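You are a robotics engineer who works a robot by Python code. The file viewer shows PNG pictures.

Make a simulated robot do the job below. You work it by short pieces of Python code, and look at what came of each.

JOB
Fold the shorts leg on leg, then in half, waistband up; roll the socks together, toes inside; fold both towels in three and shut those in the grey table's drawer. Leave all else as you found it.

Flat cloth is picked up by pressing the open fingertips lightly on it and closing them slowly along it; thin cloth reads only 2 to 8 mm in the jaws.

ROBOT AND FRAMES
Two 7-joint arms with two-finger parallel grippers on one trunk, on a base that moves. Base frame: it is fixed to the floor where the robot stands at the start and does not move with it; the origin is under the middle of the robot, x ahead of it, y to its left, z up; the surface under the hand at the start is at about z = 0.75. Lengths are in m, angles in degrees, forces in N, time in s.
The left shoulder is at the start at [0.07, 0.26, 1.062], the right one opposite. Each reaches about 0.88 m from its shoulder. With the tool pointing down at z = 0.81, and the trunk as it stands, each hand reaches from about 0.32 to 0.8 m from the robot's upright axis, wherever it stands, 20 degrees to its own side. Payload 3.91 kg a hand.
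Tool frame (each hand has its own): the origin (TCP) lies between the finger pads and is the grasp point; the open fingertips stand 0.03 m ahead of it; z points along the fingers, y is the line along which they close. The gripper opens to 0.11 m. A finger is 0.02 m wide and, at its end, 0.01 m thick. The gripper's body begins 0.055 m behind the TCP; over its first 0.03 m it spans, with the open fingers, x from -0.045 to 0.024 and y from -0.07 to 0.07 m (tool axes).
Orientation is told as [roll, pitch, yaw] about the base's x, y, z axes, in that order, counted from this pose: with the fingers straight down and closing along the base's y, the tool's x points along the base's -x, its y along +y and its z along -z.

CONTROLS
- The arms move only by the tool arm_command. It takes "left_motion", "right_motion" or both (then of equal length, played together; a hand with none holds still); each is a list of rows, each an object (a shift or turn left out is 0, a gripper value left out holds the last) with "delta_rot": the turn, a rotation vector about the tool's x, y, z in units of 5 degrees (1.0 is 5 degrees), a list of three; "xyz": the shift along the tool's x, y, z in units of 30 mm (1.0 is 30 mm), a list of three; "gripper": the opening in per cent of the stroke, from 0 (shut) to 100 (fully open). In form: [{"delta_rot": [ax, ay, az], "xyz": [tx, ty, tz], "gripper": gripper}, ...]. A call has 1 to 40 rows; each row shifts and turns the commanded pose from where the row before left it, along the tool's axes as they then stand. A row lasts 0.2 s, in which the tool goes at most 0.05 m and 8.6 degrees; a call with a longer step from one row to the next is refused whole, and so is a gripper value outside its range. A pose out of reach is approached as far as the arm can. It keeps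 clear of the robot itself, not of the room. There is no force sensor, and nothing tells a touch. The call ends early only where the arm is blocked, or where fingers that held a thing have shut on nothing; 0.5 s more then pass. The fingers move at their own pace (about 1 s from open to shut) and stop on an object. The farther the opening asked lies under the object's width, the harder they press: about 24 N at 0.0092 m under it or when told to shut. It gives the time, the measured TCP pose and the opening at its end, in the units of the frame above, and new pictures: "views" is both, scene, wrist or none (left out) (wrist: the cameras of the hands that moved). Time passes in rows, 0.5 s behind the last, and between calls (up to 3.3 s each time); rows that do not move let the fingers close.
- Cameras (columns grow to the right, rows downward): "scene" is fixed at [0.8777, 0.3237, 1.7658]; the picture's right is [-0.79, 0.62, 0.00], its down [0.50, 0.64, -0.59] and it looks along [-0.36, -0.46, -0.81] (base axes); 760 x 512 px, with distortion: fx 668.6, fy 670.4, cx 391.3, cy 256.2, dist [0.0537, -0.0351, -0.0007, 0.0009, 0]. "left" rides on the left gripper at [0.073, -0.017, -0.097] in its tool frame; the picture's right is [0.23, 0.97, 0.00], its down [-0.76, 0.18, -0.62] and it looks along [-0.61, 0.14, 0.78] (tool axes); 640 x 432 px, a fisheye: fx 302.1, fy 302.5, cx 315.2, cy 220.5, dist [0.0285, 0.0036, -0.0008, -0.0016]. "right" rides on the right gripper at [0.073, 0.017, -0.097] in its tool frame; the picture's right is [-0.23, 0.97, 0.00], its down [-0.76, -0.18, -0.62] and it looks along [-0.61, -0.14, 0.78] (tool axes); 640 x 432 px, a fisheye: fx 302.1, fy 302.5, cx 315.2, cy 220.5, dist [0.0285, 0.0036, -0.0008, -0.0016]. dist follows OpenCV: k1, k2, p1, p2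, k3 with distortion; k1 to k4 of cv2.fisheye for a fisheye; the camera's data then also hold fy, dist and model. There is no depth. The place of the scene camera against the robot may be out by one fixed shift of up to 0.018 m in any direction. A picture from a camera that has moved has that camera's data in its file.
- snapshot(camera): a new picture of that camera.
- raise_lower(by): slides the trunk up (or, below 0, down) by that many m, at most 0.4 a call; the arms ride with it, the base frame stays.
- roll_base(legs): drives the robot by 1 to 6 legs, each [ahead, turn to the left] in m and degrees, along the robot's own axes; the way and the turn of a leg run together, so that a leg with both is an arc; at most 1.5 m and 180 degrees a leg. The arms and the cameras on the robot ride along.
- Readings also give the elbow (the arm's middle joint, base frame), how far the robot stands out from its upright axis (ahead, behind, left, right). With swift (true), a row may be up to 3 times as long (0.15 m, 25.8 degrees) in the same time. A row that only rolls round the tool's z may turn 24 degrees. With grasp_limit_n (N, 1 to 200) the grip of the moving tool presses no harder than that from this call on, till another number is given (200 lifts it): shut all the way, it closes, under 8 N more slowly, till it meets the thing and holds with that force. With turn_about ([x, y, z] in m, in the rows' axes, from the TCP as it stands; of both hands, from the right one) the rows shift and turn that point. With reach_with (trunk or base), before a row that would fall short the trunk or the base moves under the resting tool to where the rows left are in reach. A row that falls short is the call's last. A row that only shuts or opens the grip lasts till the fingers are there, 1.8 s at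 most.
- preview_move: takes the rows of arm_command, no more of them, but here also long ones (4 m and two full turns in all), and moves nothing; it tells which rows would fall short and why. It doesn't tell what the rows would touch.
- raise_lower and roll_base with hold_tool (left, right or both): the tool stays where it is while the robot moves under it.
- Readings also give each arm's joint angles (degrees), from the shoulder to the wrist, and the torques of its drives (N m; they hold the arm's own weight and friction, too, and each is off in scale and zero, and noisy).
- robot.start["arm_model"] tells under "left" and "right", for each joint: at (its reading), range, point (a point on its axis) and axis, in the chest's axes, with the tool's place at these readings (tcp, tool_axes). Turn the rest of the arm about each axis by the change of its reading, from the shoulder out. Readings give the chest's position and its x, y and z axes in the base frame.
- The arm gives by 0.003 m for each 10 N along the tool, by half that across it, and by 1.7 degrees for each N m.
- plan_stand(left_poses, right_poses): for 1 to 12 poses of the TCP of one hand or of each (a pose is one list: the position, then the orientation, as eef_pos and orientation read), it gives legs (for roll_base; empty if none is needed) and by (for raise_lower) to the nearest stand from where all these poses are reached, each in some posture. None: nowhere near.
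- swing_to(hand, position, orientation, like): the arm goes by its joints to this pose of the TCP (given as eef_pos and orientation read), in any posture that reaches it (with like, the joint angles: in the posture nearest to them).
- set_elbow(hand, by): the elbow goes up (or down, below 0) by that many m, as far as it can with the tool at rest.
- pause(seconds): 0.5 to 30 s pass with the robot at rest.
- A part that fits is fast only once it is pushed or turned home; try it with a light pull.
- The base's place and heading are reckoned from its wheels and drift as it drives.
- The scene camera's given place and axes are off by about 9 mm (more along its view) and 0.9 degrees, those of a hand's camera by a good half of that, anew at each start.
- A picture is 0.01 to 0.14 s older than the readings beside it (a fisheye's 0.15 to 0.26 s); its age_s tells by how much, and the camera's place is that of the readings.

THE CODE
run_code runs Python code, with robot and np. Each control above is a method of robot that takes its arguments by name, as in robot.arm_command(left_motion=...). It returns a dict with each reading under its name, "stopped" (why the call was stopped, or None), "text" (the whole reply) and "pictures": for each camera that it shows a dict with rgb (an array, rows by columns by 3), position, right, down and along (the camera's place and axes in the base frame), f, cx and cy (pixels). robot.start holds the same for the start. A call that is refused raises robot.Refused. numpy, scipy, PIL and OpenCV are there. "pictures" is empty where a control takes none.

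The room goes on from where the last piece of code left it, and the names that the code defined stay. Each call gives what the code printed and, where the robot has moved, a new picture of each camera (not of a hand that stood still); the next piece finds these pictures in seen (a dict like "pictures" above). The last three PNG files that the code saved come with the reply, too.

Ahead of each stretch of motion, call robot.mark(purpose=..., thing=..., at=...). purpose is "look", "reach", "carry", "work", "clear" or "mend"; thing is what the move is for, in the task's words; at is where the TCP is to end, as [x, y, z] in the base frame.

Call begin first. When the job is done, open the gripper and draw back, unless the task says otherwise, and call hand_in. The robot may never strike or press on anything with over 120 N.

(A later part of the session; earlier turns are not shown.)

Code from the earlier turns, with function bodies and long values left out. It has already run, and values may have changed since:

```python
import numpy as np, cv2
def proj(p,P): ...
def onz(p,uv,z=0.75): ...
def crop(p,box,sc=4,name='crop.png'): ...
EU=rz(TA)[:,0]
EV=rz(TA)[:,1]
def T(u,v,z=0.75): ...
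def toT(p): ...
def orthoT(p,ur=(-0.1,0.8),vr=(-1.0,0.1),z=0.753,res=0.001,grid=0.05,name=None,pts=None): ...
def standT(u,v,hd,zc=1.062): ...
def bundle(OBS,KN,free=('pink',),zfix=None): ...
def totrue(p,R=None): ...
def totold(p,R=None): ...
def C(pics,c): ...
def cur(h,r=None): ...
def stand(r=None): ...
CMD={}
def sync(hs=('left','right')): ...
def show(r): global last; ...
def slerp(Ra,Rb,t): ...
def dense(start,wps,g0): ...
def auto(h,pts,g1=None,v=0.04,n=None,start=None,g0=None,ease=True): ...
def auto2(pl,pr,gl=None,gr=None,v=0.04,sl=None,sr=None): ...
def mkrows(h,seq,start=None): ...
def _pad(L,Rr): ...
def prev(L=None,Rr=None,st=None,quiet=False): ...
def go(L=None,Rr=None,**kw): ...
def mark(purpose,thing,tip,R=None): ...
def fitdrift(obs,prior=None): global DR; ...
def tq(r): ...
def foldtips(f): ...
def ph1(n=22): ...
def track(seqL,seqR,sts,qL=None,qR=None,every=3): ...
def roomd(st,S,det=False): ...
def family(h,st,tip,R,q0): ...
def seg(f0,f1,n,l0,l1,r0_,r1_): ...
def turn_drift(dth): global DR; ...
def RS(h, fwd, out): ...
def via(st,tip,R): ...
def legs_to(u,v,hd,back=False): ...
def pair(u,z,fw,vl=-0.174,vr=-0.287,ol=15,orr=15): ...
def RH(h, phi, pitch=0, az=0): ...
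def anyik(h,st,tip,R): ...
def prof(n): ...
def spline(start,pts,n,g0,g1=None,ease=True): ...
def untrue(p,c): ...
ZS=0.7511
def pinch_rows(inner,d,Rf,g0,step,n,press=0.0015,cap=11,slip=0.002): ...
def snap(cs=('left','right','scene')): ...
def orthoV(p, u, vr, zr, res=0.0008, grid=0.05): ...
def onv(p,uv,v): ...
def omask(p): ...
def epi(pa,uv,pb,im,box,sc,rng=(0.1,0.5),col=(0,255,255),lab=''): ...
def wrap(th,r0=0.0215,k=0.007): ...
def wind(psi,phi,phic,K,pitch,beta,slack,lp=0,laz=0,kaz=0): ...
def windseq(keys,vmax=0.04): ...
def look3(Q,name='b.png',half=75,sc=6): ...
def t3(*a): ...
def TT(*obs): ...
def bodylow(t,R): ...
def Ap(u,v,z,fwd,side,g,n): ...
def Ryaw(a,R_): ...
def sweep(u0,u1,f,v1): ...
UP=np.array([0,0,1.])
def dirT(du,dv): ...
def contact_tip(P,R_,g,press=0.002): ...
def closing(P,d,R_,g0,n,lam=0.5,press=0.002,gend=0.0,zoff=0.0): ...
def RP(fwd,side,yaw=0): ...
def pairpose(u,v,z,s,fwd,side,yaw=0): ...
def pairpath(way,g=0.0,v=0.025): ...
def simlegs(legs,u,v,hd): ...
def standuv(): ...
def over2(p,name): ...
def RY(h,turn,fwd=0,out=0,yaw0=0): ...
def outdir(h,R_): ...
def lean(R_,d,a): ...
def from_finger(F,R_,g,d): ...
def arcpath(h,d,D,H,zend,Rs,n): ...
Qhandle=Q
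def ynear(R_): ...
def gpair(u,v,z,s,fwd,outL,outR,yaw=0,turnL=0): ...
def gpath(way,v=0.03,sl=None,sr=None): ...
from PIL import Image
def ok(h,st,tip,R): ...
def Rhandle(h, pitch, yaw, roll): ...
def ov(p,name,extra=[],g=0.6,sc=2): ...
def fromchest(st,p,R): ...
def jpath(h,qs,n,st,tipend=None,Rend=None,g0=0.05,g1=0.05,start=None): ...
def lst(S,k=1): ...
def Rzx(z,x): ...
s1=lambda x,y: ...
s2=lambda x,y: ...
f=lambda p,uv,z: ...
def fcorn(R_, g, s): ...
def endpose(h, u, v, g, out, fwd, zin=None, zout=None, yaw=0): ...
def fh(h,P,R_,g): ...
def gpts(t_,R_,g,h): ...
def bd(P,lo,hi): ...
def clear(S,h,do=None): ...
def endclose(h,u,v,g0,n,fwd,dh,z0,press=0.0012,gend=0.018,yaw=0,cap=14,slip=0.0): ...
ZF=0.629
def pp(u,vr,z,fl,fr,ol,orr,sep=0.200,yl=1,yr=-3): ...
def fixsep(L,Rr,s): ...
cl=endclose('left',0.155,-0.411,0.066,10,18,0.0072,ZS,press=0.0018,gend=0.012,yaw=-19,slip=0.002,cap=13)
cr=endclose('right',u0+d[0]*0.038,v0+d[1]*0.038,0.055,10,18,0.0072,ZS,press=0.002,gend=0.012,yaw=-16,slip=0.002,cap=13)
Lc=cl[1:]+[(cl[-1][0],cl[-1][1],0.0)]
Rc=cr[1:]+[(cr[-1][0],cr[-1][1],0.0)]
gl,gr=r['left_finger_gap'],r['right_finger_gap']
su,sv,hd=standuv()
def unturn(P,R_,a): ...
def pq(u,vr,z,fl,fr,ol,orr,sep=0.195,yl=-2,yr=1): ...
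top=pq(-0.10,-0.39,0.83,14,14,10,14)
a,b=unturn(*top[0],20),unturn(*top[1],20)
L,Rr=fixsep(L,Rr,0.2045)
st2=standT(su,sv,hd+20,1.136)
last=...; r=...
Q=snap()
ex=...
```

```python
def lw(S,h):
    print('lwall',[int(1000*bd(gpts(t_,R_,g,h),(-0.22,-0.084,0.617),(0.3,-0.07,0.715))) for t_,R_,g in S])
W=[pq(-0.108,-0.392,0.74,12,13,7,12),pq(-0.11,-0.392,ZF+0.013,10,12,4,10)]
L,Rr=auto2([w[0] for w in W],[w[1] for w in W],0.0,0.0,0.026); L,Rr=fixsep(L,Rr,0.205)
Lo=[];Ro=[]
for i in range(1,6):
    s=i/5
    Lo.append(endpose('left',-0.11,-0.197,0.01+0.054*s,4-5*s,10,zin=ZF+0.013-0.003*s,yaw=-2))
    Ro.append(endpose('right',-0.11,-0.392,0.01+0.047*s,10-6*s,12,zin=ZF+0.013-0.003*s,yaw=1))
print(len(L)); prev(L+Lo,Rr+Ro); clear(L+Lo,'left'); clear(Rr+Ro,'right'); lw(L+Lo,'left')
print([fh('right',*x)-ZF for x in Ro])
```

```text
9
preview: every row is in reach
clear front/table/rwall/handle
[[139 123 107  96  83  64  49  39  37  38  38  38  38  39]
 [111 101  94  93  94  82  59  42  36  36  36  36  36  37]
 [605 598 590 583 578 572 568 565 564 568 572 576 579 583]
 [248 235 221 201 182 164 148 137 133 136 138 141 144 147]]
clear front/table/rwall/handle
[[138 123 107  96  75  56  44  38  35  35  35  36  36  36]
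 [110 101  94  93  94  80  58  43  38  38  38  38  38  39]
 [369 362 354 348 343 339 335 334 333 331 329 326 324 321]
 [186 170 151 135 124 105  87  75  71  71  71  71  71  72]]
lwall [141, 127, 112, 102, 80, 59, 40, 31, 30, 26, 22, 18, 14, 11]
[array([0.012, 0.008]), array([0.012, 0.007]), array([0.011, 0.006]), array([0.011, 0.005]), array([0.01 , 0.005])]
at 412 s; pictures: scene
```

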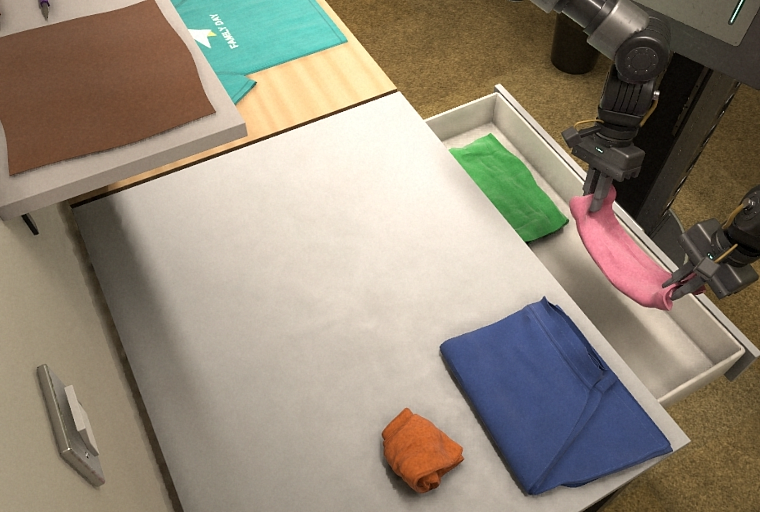

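```python
mark('carry','pink towel',L[-1][0],L[-1][1])
r=go(L,Rr)
e=max((cur(h)[0]-CMD[h][0])[2] for h in ('left','right'))
if not r['stopped'] and e<0.003:
    mark('clear','pink towel',Lo[-1][0],Lo[-1][1])
    r=go(Lo,Ro)
Q=snap()
```

```text
t 414.3 stopped None | standT [-0.513 -0.606  1.132] 19.2
  left tip [-0.11  -0.192  0.645] err [-0.2 -0.4  1.5] 0.3 rpyT [  4.  10. 178.] gap 0.0095 q [78, 39, -113, 96, -49, -15, -58]
  right tip [-0.11  -0.397  0.646] err [-0.6  0.1  2.4] 0.5 rpyT [ -10.   12. -179.] gap 0.0106 q [78, -10, -119, 88, -58, -26, 24]
t 415.8 stopped None | standT [-0.513 -0.606  1.132] 19.2
  left tip [-0.11  -0.166  0.642] err [-0.6 -0.5  0.9] 0.6 rpyT [ -0.  10. 178.] gap 0.064 q [78, 39, -114, 95, -51, -17, -58]
  right tip [-0.11 -0.42  0.64] err [-0.6  0.7  1.2] 0.1 rpyT [  -4.   12. -179.] gap 0.0568 q [78, -12, -120, 86, -64, -22, 27]
at 416 s; pictures: scene, right, left
```

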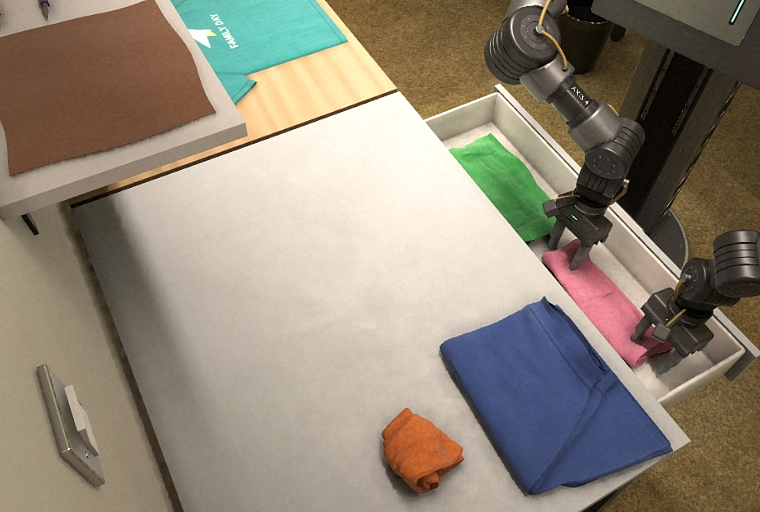

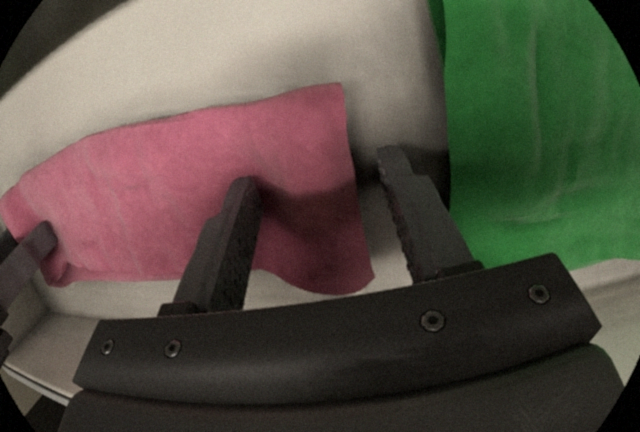

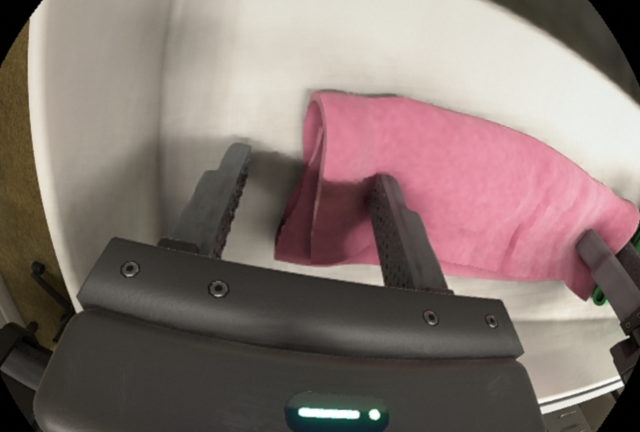

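```python
st=stand()
tl,Rl=CMD['left']; tr,Rr_=CMD['right']
for vv in (-0.44,-0.40,-0.33):
  for fw,o,yw in ((48,10,0),(45,20,0),(50,5,-15)):
    Rp=RP(fw,o,yw); s=''
    for u_ in (-0.27,-0.12,0.005):
        r_=anyik('left',st,T(u_,vv,0.685),Rp); s+=' | '+('none' if r_ is None else f'{r_[0]:.3f} {np.round(r_[1]).astype(int).tolist()}')
    print(vv,fw,o,yw,np.round([Rp[:,2]@EU,Rp[:,2]@EV,Rp[2,2]],2),s)
```

```text
-0.44 48 10 0 [ 0.73 -0.17 -0.66]  | 0.027 [49, 18, -119, 136, -69, -106, -12] | 0.079 [52, 25, -121, 120, 42, -66, -120] | 0.099 [61, 20, -105, 101, -7, -54, -80]
-0.44 45 20 0 [ 0.66 -0.34 -0.66]  | 0.028 [-8, 39, -62, 136, 16, -51, -152] | 0.081 [11, 26, -48, 120, -26, -53, -118] | 0.107 [60, 24, -101, 100, -12, -39, -81]
-0.44 50 5 -15 [ 0.71 -0.28 -0.64]  | 0.027 [57, 12, -132, 136, -76, -107, -2] | 0.079 [47, 32, -108, 120, 22, -57, -122] | 0.105 [59, 23, -103, 101, -5, -45, -95]
-0.4 48 10 0 [ 0.73 -0.17 -0.66]  | 0.022 [54, 20, -126, 137, -74, -107, 0] | 0.075 [47, 35, -109, 122, 28, -61, -118] | 0.111 [60, 26, -103, 102, -7, -50, -84]
-0.4 45 20 0 [ 0.66 -0.34 -0.66]  | 0.027 [-1, 48, -67, 136, 13, -47, -141] | 0.081 [9, 29, -40, 120, -35, -49, -115] | 0.118 [60, 29, -100, 100, -12, -34, -82]
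-0.4 50 5 -15 [ 0.71 -0.28 -0.64]  | 0.027 [-32, 20, -16, 136, -26, -46, -161] | 0.078 [47, 39, -105, 121, 16, -51, -119] | 0.116 [59, 28, -102, 101, -5, -40, -96]
-0.33 48 10 0 [ 0.73 -0.17 -0.66]  | 0.026 [-26, 40, -30, 136, -1, -45, -149] | 0.076 [5, 34, -39, 121, -20, -52, -126] | 0.130 [60, 34, -101, 102, -7, -42, -87]
-0.33 45 20 0 [ 0.66 -0.34 -0.66]  | 0.034 [8, 61, -72, 134, 9, -36, -126] | 0.088 [10, 37, -35, 118, -40, -39, -111] | 0.135 [61, 37, -99, 98, -12, -25, -85]
-0.33 50 5 -15 [ 0.71 -0.28 -0.64]  | 0.032 [-25, 44, -25, 134, -14, -38, -146] | 0.082 [9, 38, -40, 119, -27, -42, -128] | 0.134 [60, 36, -101, 100, -6, -32, -98]
at 416 s; pictures: none, as the robot has not moved
```

```python
def Rpush(f): return RP(f,6,0)
def tip_push(upanel,f,v=-0.325,z=0.682):
    R_=Rpush(f)
    lead=max((np.vstack([fcorn(R_,0.0,1),fcorn(R_,0.0,-1)])@EU))
    return T(upanel-lead,v,z),R_
pre=tip_push(-0.233-0.014,17)
L,Rr=auto2([(tl+0.045*UP-0.003*EV,Rl),(T(-0.135,-0.195,0.755),RP(9,3,0)),(T(-0.215,-0.26,0.772),RP(8,5,0)),(T(-0.268,-0.31,0.745),RP(8,6,0)),pre],
           [(tr+0.045*UP,Rr_),(T(-0.11,-0.45,0.76),RP(12,-7,2)),(T(-0.11,-0.54,0.82),RP(12,-8,8)),(T(-0.11,-0.62,0.85),RP(12,-8,14))],0.0,0.057,0.035)
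n=len(L)
L=[(a,b,0.064 if i<3 else max(0.0,0.064*(1-(i-2)/7))) for i,(a,b,g) in enumerate(L)]
def pushrows(u0,u1,f0,f1,n):
    S=[]
    for i in range(1,n+1):
        x=i/n; s=0.45*x+0.55*(3*x*x-2*x**3)
        S.append(tip_push(u0+(u1-u0)*s,f0+(f1-f0)*s)+(0.0,))
    return S
Pu=pushrows(-0.247,0.0,17,48,14)
print(n); prev(L+Pu,Rr+[Rr[-1]]*len(Pu)); clear(L,'left'); clear(Rr,'right'); lw(L,'left'); clear(Pu[-5:],'left',0.0)
track(L+Pu,Rr+[Rr[-1]]*len(Pu),[stand()]*(n+len(Pu)),every=3)
```

```text
15
preview: every row is in reach
clear front/table/rwall/handle
[[ 39  49  69  79  73  64  52  47  48  47  40  33  23  18  14]
 [ 44  63  88 105 118 133 155 179 195 209 219 219 216 209 205]
 [584 583 584 580 574 564 550 535 520 501 481 466 453 444 440]
 [151 159 171 184 181 171 156 141 130 116  96  77  54  33  27]]
clear front/table/rwall/handle
[[ 37  44  57  75  90  96 103 111 119 127 134 141 147 152 154]
 [ 44  59  79  94  94  94  96  99 103 108 113 118 123 127 129]
 [322 324 325 322 316 309 300 288 275 262 251 239 224 211 205]
 [ 77  89 106 119 128 138 148 157 167 176 184 191 198 206 210]]
lwall [18, 34, 42, 60, 82, 102, 124, 147, 169, 177, 185, 187, 183, 176, 173]
clear front/table/rwall/handle
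[[ 68  49  32  19   9]
 [ 65  49  38  30  22]
 [456 452 448 446 444]
 [ 38  30  27  27  27]]
0 hd 19 e 0.000 0.000 [  75.   40. -105.   95.  -58.  -20.  -60.] [  76.  -10. -113.   87.  -70.  -25.   25.] arms 0.103 body 0.145 0.038 room 0.102 0.106
3 hd 19 e 0.000 0.000 [  84.   43. -103.  107.  -66.  -15.  -49.] [  87.   -9. -114.   98.  -70.  -19.   34.] arms 0.102 body 0.151 0.044 room 0.146 0.133
6 hd 19 e 0.000 0.000 [  90.   44. -107.  122.  -67.  -14.  -34.] [  97.   -4. -114.  114.  -67.  -17.   41.] arms 0.112 body 0.153 0.056 room 0.204 0.171
9 hd 19 e 0.000 0.000 [  91.   40. -113.  139.  -67.  -22.  -15.] [ 104.    5. -115.  129.  -65.  -17.   42.] arms 0.155 body 0.146 0.073 room 0.261 0.199
12 hd 19 e 0.000 0.000 [  82.   32. -118.  142.  -66.  -41.   -8.] [ 109.   15. -115.  141.  -64.  -18.   38.] arms 0.220 body 0.106 0.092 room 0.277 0.221
15 hd 19 e 0.000 0.001 [  69.   36. -110.  135.  -64.  -51.  -21.] [ 124.   10. -137.  144.  -39.  -21.   30.] arms 0.257 body 0.106 0.077 room 0.264 0.227
18 hd 19 e 0.000 0.001 [  63.   39. -101.  130.  -60.  -53.  -35.] [ 124.   10. -137.  144.  -39.  -21.   30.] arms 0.247 body 0.128 0.077 room 0.230 0.227
21 hd 19 e 0.000 0.001 [ 53.  40. -88. 122. -48. -55. -59.] [ 124.   10. -137.  144.  -39.  -21.   30.] arms 0.239 body 0.140 0.077 room 0.184 0.227
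24 hd 19 e 0.000 0.001 [ 45.  38. -79. 113. -29. -55. -85.] [ 124.   10. -137.  144.  -39.  -21.   30.] arms 0.232 body 0.136 0.077 room 0.136 0.227
27 hd 19 e 0.000 0.001 [  43.   35.  -78.  106.  -14.  -51. -100.] [ 124.   10. -137.  144.  -39.  -21.   30.] arms 0.234 body 0.128 0.077 room 0.098 0.227
28 hd 19 e 0.000 0.001 [  43.   35.  -79.  104.  -12.  -49. -102.] [ 124.   10. -137.  144.  -39.  -21.   30.] arms 0.236 body 0.127 0.077 room 0.090 0.227
at 416 s; pictures: scene
```

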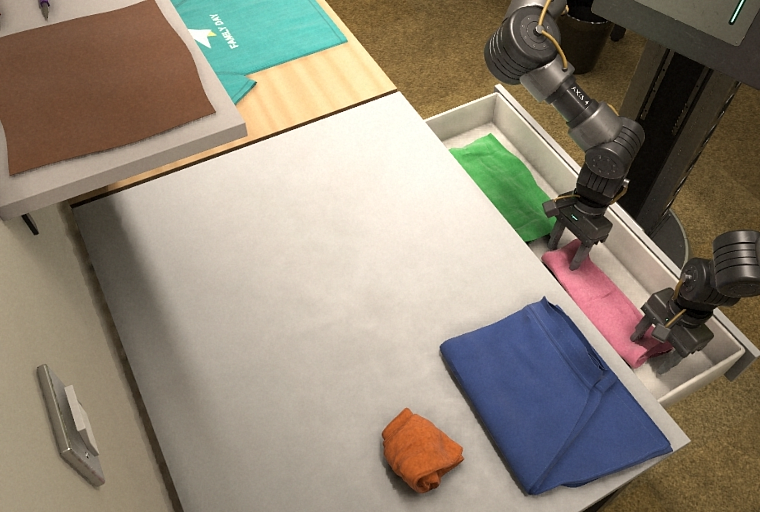

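```python
La,Ra=auto2([(tl+0.045*UP-0.003*EV,Rl),(T(-0.125,-0.19,0.74),RP(10,2,0)),(T(-0.15,-0.215,0.785),RP(9,4,0))],
           [(tr+0.045*UP,Rr_),(T(-0.105,-0.45,0.76),RP(12,-7,2)),(T(-0.085,-0.54,0.84),RP(12,-8,8))],0.064,0.057,0.04)
print(len(La)); prev(La,Ra); clear(La,'left'); clear(Ra,'right'); lw(La,'left')
mark('clear','pink towel',La[-1][0],La[-1][1])
r=go(La,Ra)
Q=snap()
orthoT(Q['left'],(-0.25,0.03),(-0.62,-0.05),0.637,0.0005,0.02,'/tmp/h1.png')
orthoT(Q['right'],(-0.25,0.03),(-0.86,-0.1),0.637,0.0006,0.02,'/tmp/h2.png')
crop(Q['scene'],(420,80,760,400),3,'/tmp/h3.png')
```

```text
8
preview: every row is in reach
clear front/table/rwall/handle
[[ 39  47  64  81  76  74  76  77]
 [ 44  61  82 102 111 121 133 140]
 [584 583 583 578 572 568 564 562]
 [151 158 167 175 174 171 169 168]]
clear front/table/rwall/handle
[[ 38  54  83 100 117 137 155 163]
 [ 48  74  92  89  90  97 104 108]
 [323 325 319 309 299 286 275 268]
 [ 80 102 124 142 162 185 204 212]]
lwall [17, 34, 39, 53, 68, 86, 102, 110]
t 417.9 stopped None | standT [-0.513 -0.606  1.132] 19.2
  left tip [-0.151 -0.215  0.785] err [-1.   0.4  0.3] 0.4 rpyT [   4.    9. -180.] gap 0.0638 q [94, 44, -108, 120, -66, -11, -35]
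  right tip [-0.086 -0.54   0.841] err [-0.8  0.2  0.5] 0.2 rpyT [  -8.   12. -172.] gap 0.0565 q [104, 11, -109, 130, -70, -14, 36]
at 418 s; pictures: scene, right, left, h1.png, h2.png, h3.png
```

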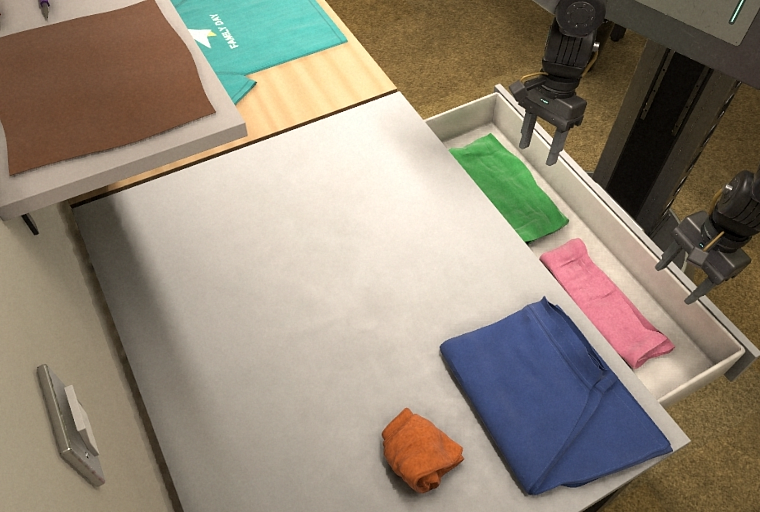

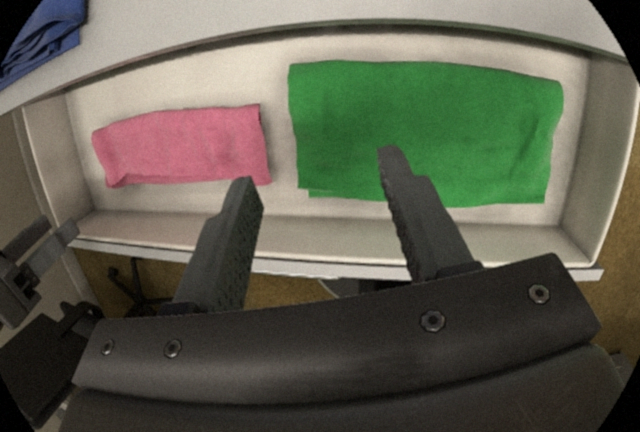

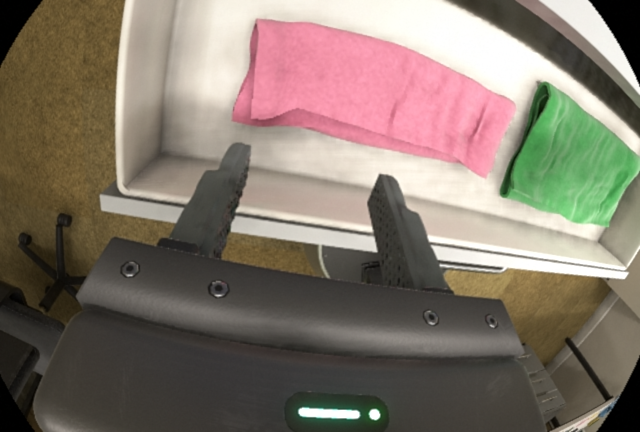

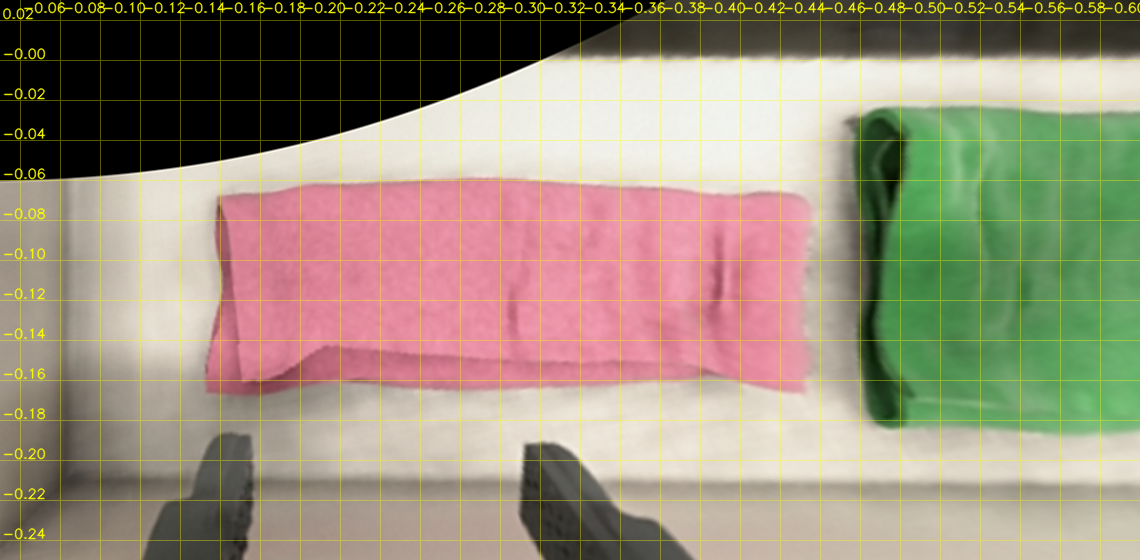

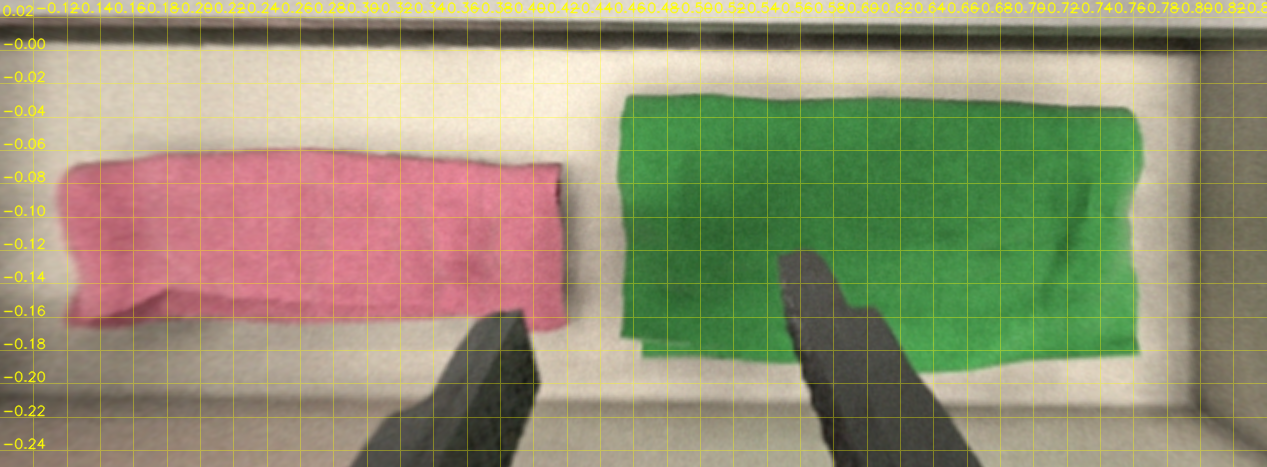

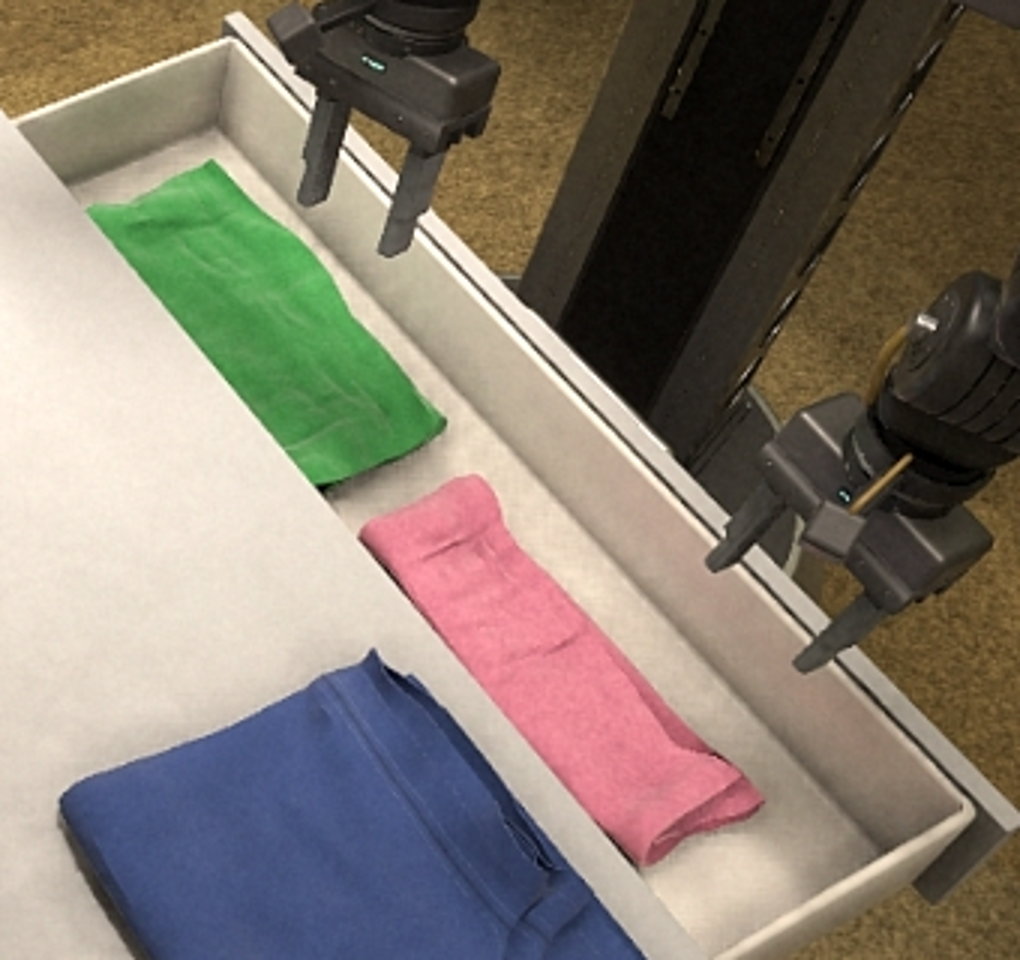

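```python
L=auto('left',[(T(-0.22,-0.265,0.774),RP(8,5,0)),(T(-0.268,-0.305,0.745),RP(8,6,0)),pre],0.0,0.035)
print(len(L)); ok_=prev(L+Pu,None); clear(L,'left')
if 'every row' in str(ok_):
    mark('reach',"grey table's drawer",pre[0],pre[1])
    r=go(L,None); tq(r)
    if not r['stopped']:
        mark('work',"grey table's drawer",Pu[-1][0],Pu[-1][1])
        r=go(Pu,None); tq(r)
Q=snap()
```

```text
9
preview: every row is in reach
clear front/table/rwall/handle
[[ 71  60  53  48  41  34  23  18  14]
 [150 170 192 205 217 219 216 209 205]
 [555 542 526 510 489 472 457 445 440]
 [162 148 131 118 100  81  57  35  27]]
t 420.4 stopped None | standT [-0.513 -0.606  1.131] 19.2
  left tip [-0.258 -0.324  0.682] err [-0.7  0.9 -0. ] 0.2 rpyT [  6.  17. 180.] gap 0.0 q [71, 36, -113, 137, -64, -51, -20]
  right tip [-0.085 -0.54   0.84 ] err [-0.3  0.4  0.3] 0.2 rpyT [  -8.   12. -172.] gap 0.0565 q [104, 11, -109, 130, -70, -14, 36]
  tq L [14.44, 1.22, 6.6, 2.87, 0.31, -0.27, 0.26] R [17.14, 0.88, 6.63, -0.38, -0.25, -0.19, -0.12]
t 423.7 stopped None | standT [-0.513 -0.606  1.132] 19.2
  left tip [-0.012 -0.325  0.68 ] err [-4.3  0.4 -2.3] 0.7 rpyT [  6.  48. 179.] gap 0.0 q [59, 34, -103, 105, -5, -49, -88]
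  right tip [-0.086 -0.539  0.84 ] err [-0.7  0.5  0.4] 0.3 rpyT [  -8.   12. -172.] gap 0.0565 q [104, 11, -109, 129, -70, -14, 36]
  tq L [22.11, 0.52, 12.81, 1.83, 2.99, -0.2, 0.2] R [17.46, 1.94, 7.37, -0.59, -0.19, -0.2, -0.12]
at 424 s; pictures: scene, left
```

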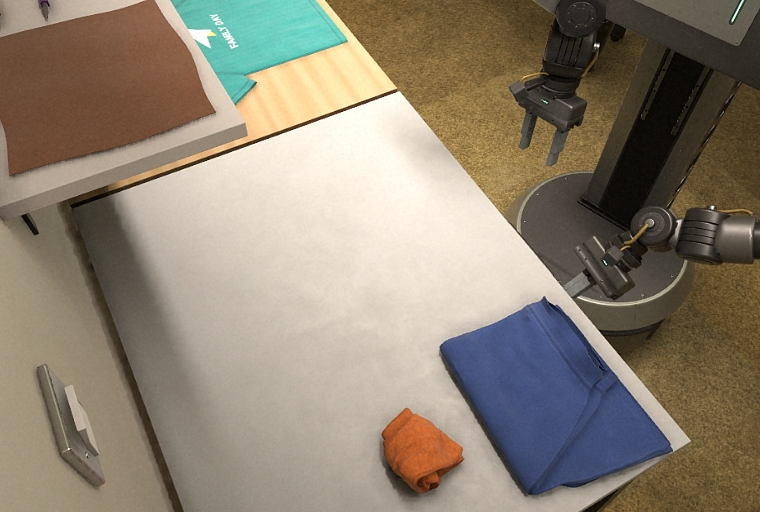

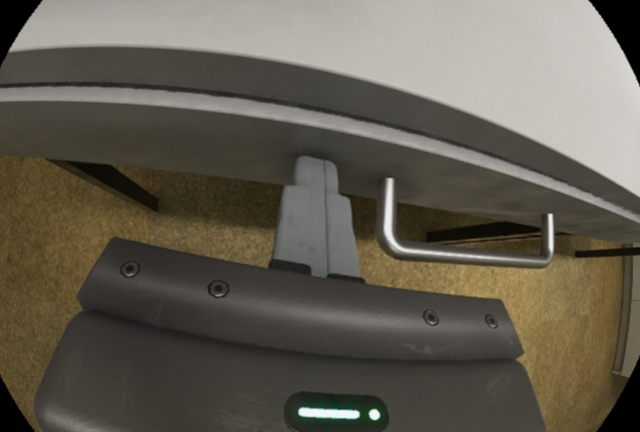

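```python
pL=Q['left']
print('table edge',[np.round(toT(np.ravel(onz(pL,uv,ZS))),4) for uv in [(100,46),(300,62),(450,103),(600,177)]])
print('panel top edge',[np.round(toT(np.ravel(onz(pL,uv,0.720))),4) for uv in [(100,97),(300,121),(450,156),(600,213)]])
P2=[tip_push(u_,48)+(0.0,) for u_ in (0.006,0.012,0.016,0.018)]
clear(P2,'left',-0.01)
mark('work',"grey table's drawer",P2[-1][0],P2[-1][1])
r=go(P2,None); tq(r)
Q=snap(); pL=Q['left']
Image.fromarray(pL['rgb']).resize((1280,864),Image.BICUBIC).save('/tmp/h1.png')
```

```text
table edge [array([-0.001, -0.242,  0.751]), array([-0.   , -0.302,  0.751]), array([-0.   , -0.353,  0.751]), array([-0.004, -0.464,  0.751])]
panel top edge [array([-0.003, -0.23 ,  0.72 ]), array([-0.004, -0.309,  0.72 ]), array([-0.004, -0.377,  0.72 ]), array([-0.011, -0.531,  0.72 ])]
clear front/table/rwall/handle
[[ 13   7   3   1]
 [ 18  14  12  12]
 [445 444 443 443]
 [ 27  27  27  27]]
t 424.7 stopped None | standT [-0.513 -0.606  1.132] 19.2
  left tip [ 0.001 -0.325  0.68 ] err [-9.1  0.3 -2.2] 0.8 rpyT [  6.  47. 179.] gap 0.0 q [60, 33, -102, 102, -8, -47, -86]
  right tip [-0.087 -0.539  0.841] err [-1.7  0.8  0.9] 0.4 rpyT [  -8.   12. -172.] gap 0.0565 q [104, 11, -109, 129, -70, -14, 36]
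  tq L [26.16, -0.96, 15.29, -0.18, 3.88, -0.23, 0.25] R [17.89, 0.94, 6.5, -0.35, -0.25, -0.18, -0.11]
at 425 s; pictures: scene, left, h1.png
```

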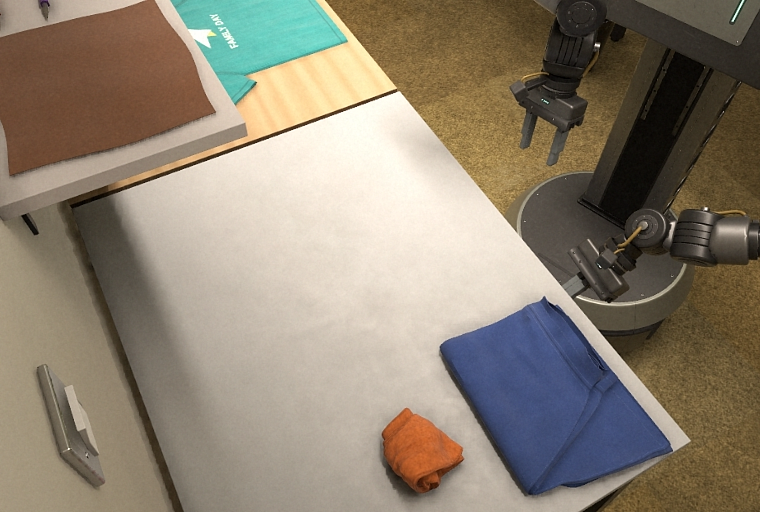

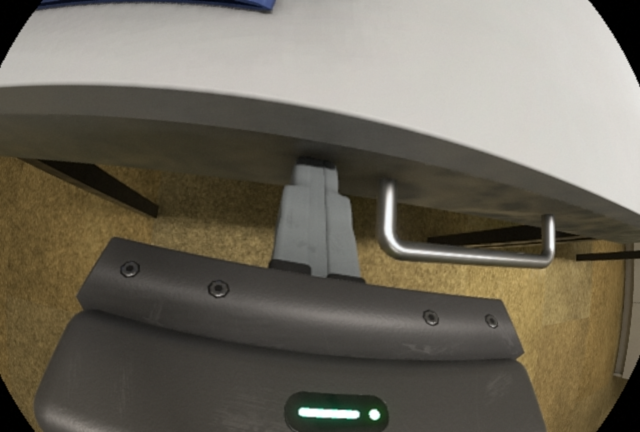

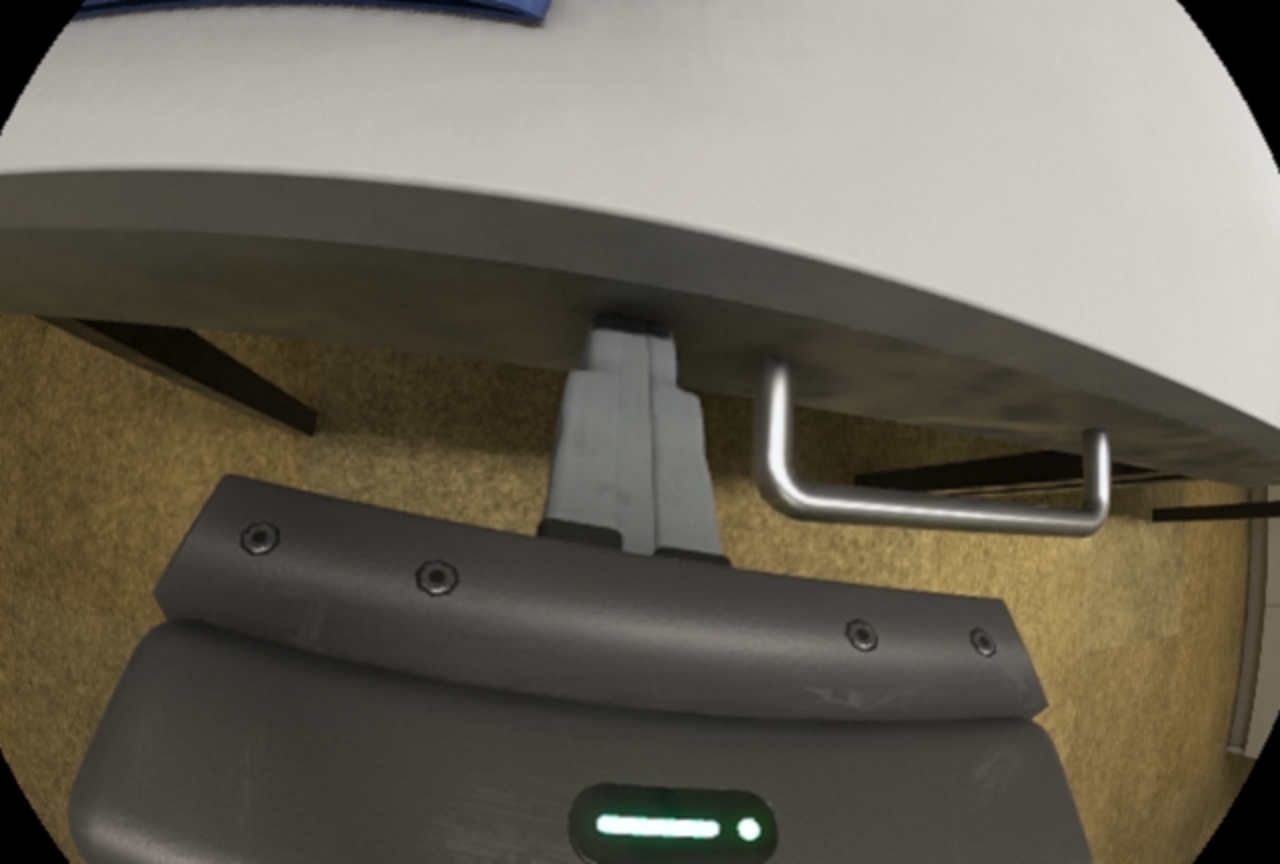

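```python
tl,Rl=CMD['left']
L=auto('left',[(T(-0.035,-0.32,0.69),Rl),(T(-0.09,-0.30,0.75),RP(36,6,0)),(T(-0.115,-0.28,0.80),RP(24,6,0))],0.08,0.035)
L=[(a,b,0.0 if i<2 else min(0.08,0.08*(i-1)/(len(L)-3))) for i,(a,b,g) in enumerate(L)]
print(len(L)); ok_=prev(L,None); clear(L,'left',0.0)
if 'every row' in str(ok_):
    mark('clear',"grey table's drawer",L[-1][0],L[-1][1])
    r=go(L,None)
Q=snap()
hb=[(T(-0.029,-0.529,0.670),T(-0.029,-0.368,0.670)),(T(-0.029,-0.529,0.670),T(0.009,-0.529,0.670)),(T(-0.029,-0.368,0.670),T(0.009,-0.368,0.670))]
ov(Q['left'],'/tmp/h1.png',hb,0.8); ov(Q['right'],'/tmp/h2.png',hb,0.8)
```

```text
8
preview: every row is in reach
clear front/table/rwall/handle
[[  4  28  51  70  90 111 128 137]
 [ 18  31  41  57  73  88 103 111]
 [444 452 463 477 494 503 508 515]
 [ 28  31  39  64  93 120 142 154]]
t 426.8 stopped None | standT [-0.513 -0.606  1.132] 19.2
  left tip [-0.116 -0.28   0.8  ] err [-0.7  0.1  0.2] 0.2 rpyT [  6.  24. 180.] gap 0.0801 q [88, 40, -101, 128, -65, -28, -29]
  right tip [-0.085 -0.54   0.84 ] err [-0.2  0.3  0.1] 0.2 rpyT [  -8.   12. -172.] gap 0.0565 q [104, 11, -109, 129, -70, -14, 36]
at 427 s; pictures: scene, left, h1.png, h2.png
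```

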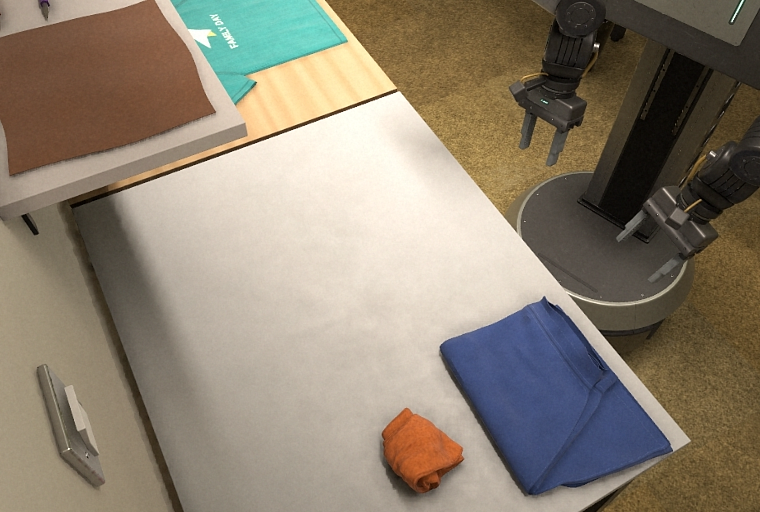

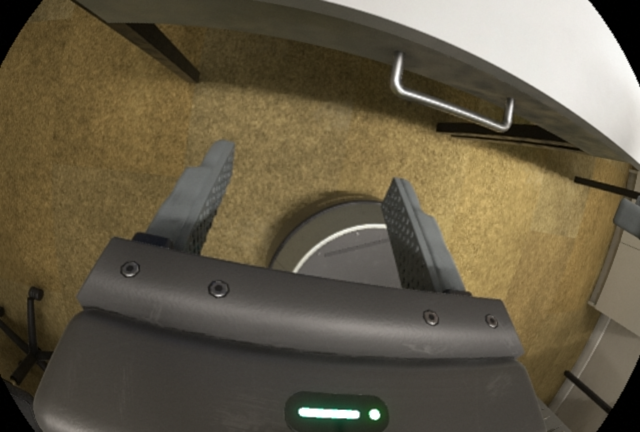

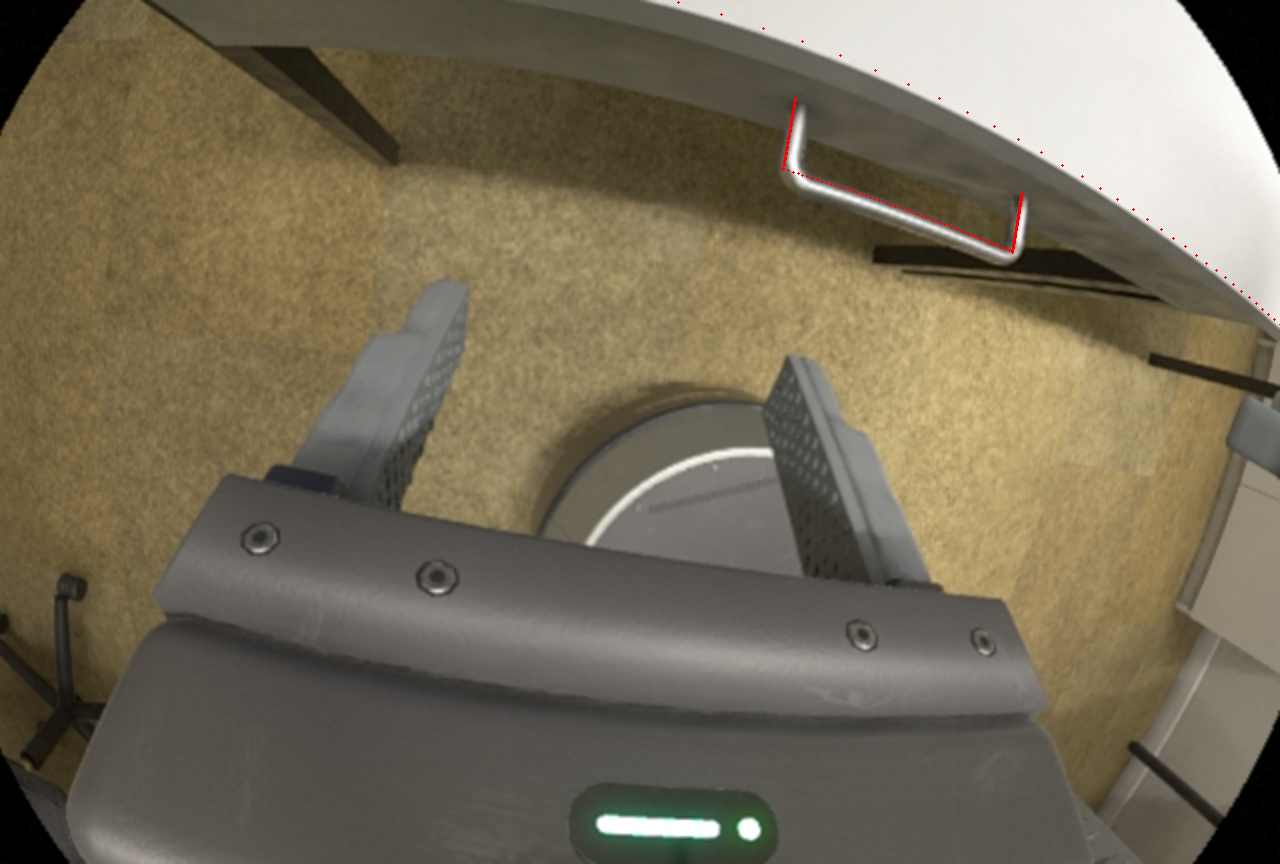

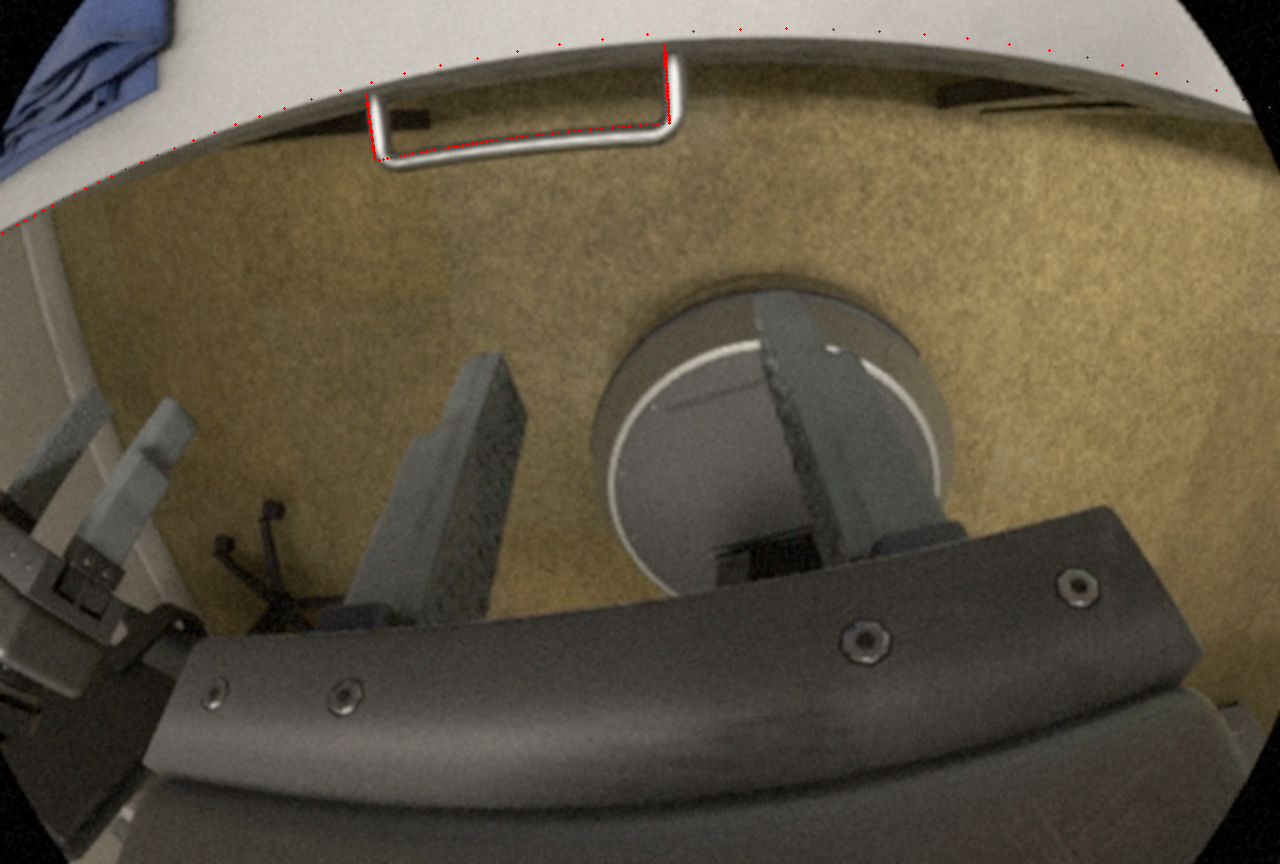

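```python
from scipy.ndimage import map_coordinates, gaussian_filter1d
def prof_u(p,z,vs,us):
    g=p['rgb'].astype(float).mean(2); acc=[]
    for v in vs:
        uv=np.array([np.ravel(proj(p,T(u,v,z)))[:2] for u in us])
        acc.append(map_coordinates(g,[uv[:,1],uv[:,0]],order=1,cval=np.nan))
    return np.nanmean(acc,0)
def edge_u(p,vs):
    us=np.arange(-0.015,0.012,0.0003); y=prof_u(p,ZS,vs,us); dy=np.gradient(gaussian_filter1d(y,2)); return round(us[np.nanargmax(dy)],4)
def bar_u(p,vs):
    us=np.arange(-0.06,-0.012,0.0003); y=gaussian_filter1d(prof_u(p,0.670,vs,us),2); 
    return round(us[np.nanargmax(y)],4), np.round(y[::8]).astype(int).tolist()
vs=np.linspace(-0.50,-0.40,11)
for nm,p in (('now R',Q['right']),('now L',Q['left']),('before R',Qhandle['right'])):
    print(nm,np.round(toT(p['position']),3),'edge',edge_u(p,vs),'bar',bar_u(p,vs))
TT(('left',(794/2,178/2)),('right',(383/2,160/2)))
TT(('left',(1013/2,255/2)),('right',(672/2,131/2)))
```

```text
now R [-0.039 -0.566  0.966] edge -0.0015 bar (np.float64(-0.033), [78, 78, 78, 75, 75, 78, 79, 80, 81, 59, 79, 163, 120, 55, 67, 72, 65, 58, 50, 38, 33])
now L [-0.098 -0.249  0.948] edge -0.0027 bar (np.float64(-0.0327), [56, 46, 37, 31, 30, 27, 26, 28, 40, 66, 88, 190, 155, 70, 48, 45, 45, 45, 46, 46, 45])
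before R [ 0.001 -0.66   0.881] edge 0.0024 bar (np.float64(-0.0285), [62, 62, 61, 62, 63, 64, 65, 63, 65, 67, 67, 56, 73, 122, 91, 54, 60, 67, 66, 66, 66])
[-0.031 -0.374  0.671] [[-0.0, -1.2], [0.5, 1.0]]
[-0.032 -0.53   0.67 ] [[-0.1, 0.9], [-0.3, -1.1]]
at 427 s; pictures: none, as the robot has not moved
```

```python
a=robot.start['pictures']['scene']['rgb']; b=Q['scene']['rgb']
Image.fromarray(np.vstack([a,b])).save('/tmp/h1.png')
crop(Q['scene'],(360,280,700,510),4,'/tmp/h2.png')
print(last['left_finger_gap'],last['right_finger_gap'])
```

```text
0.0801 0.0565
at 427 s; pictures: h1.png, h2.png
```

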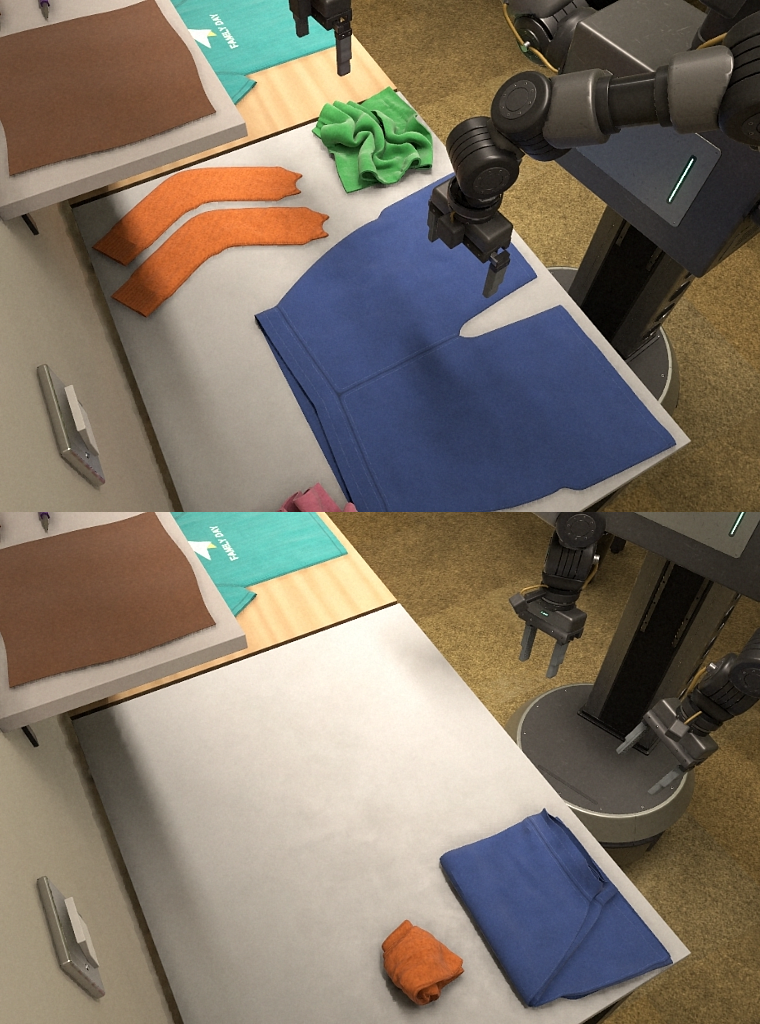

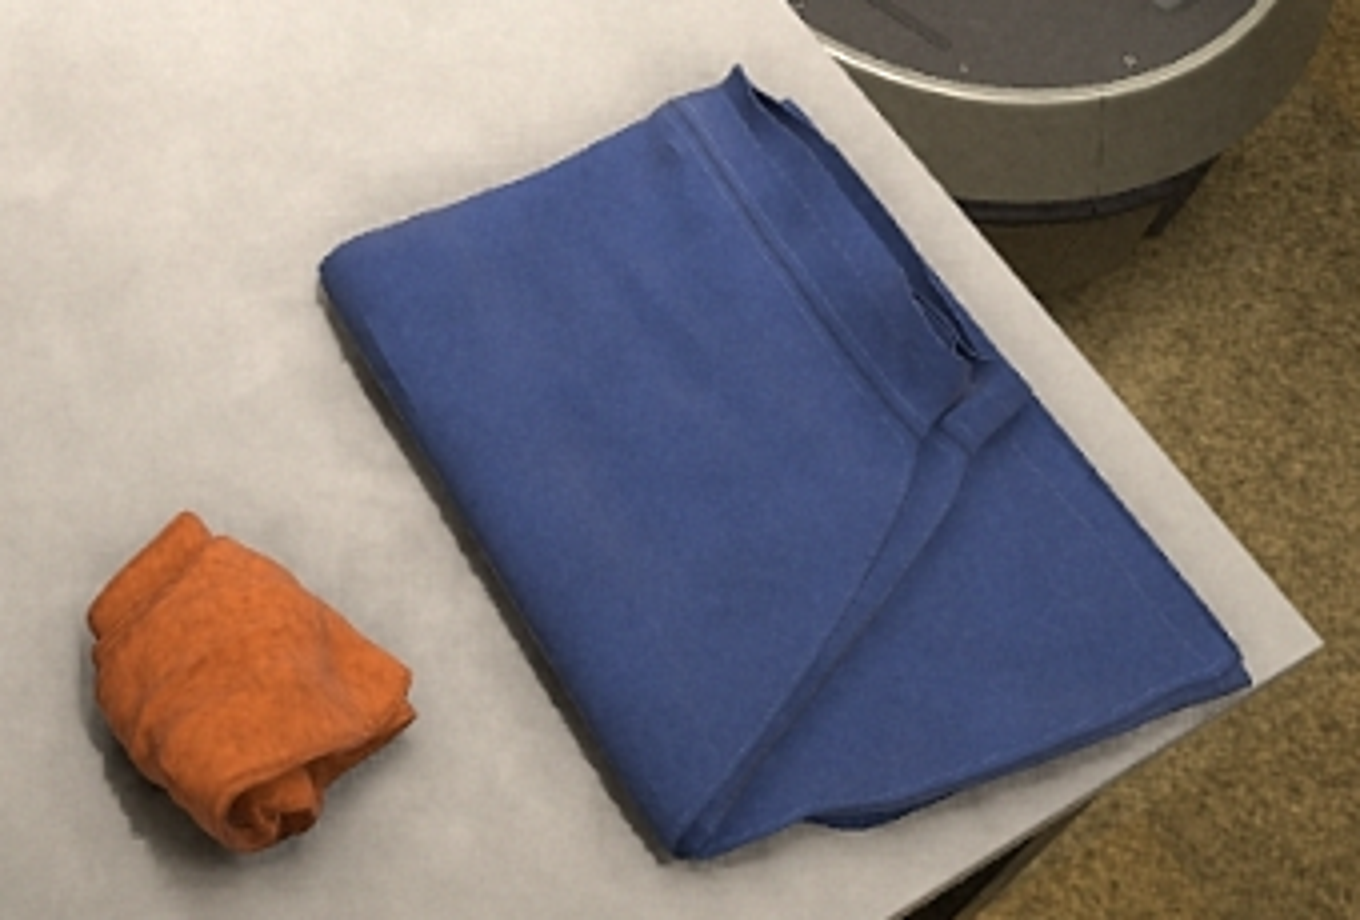

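Request:
hand_in()

```text
Handed in.
```

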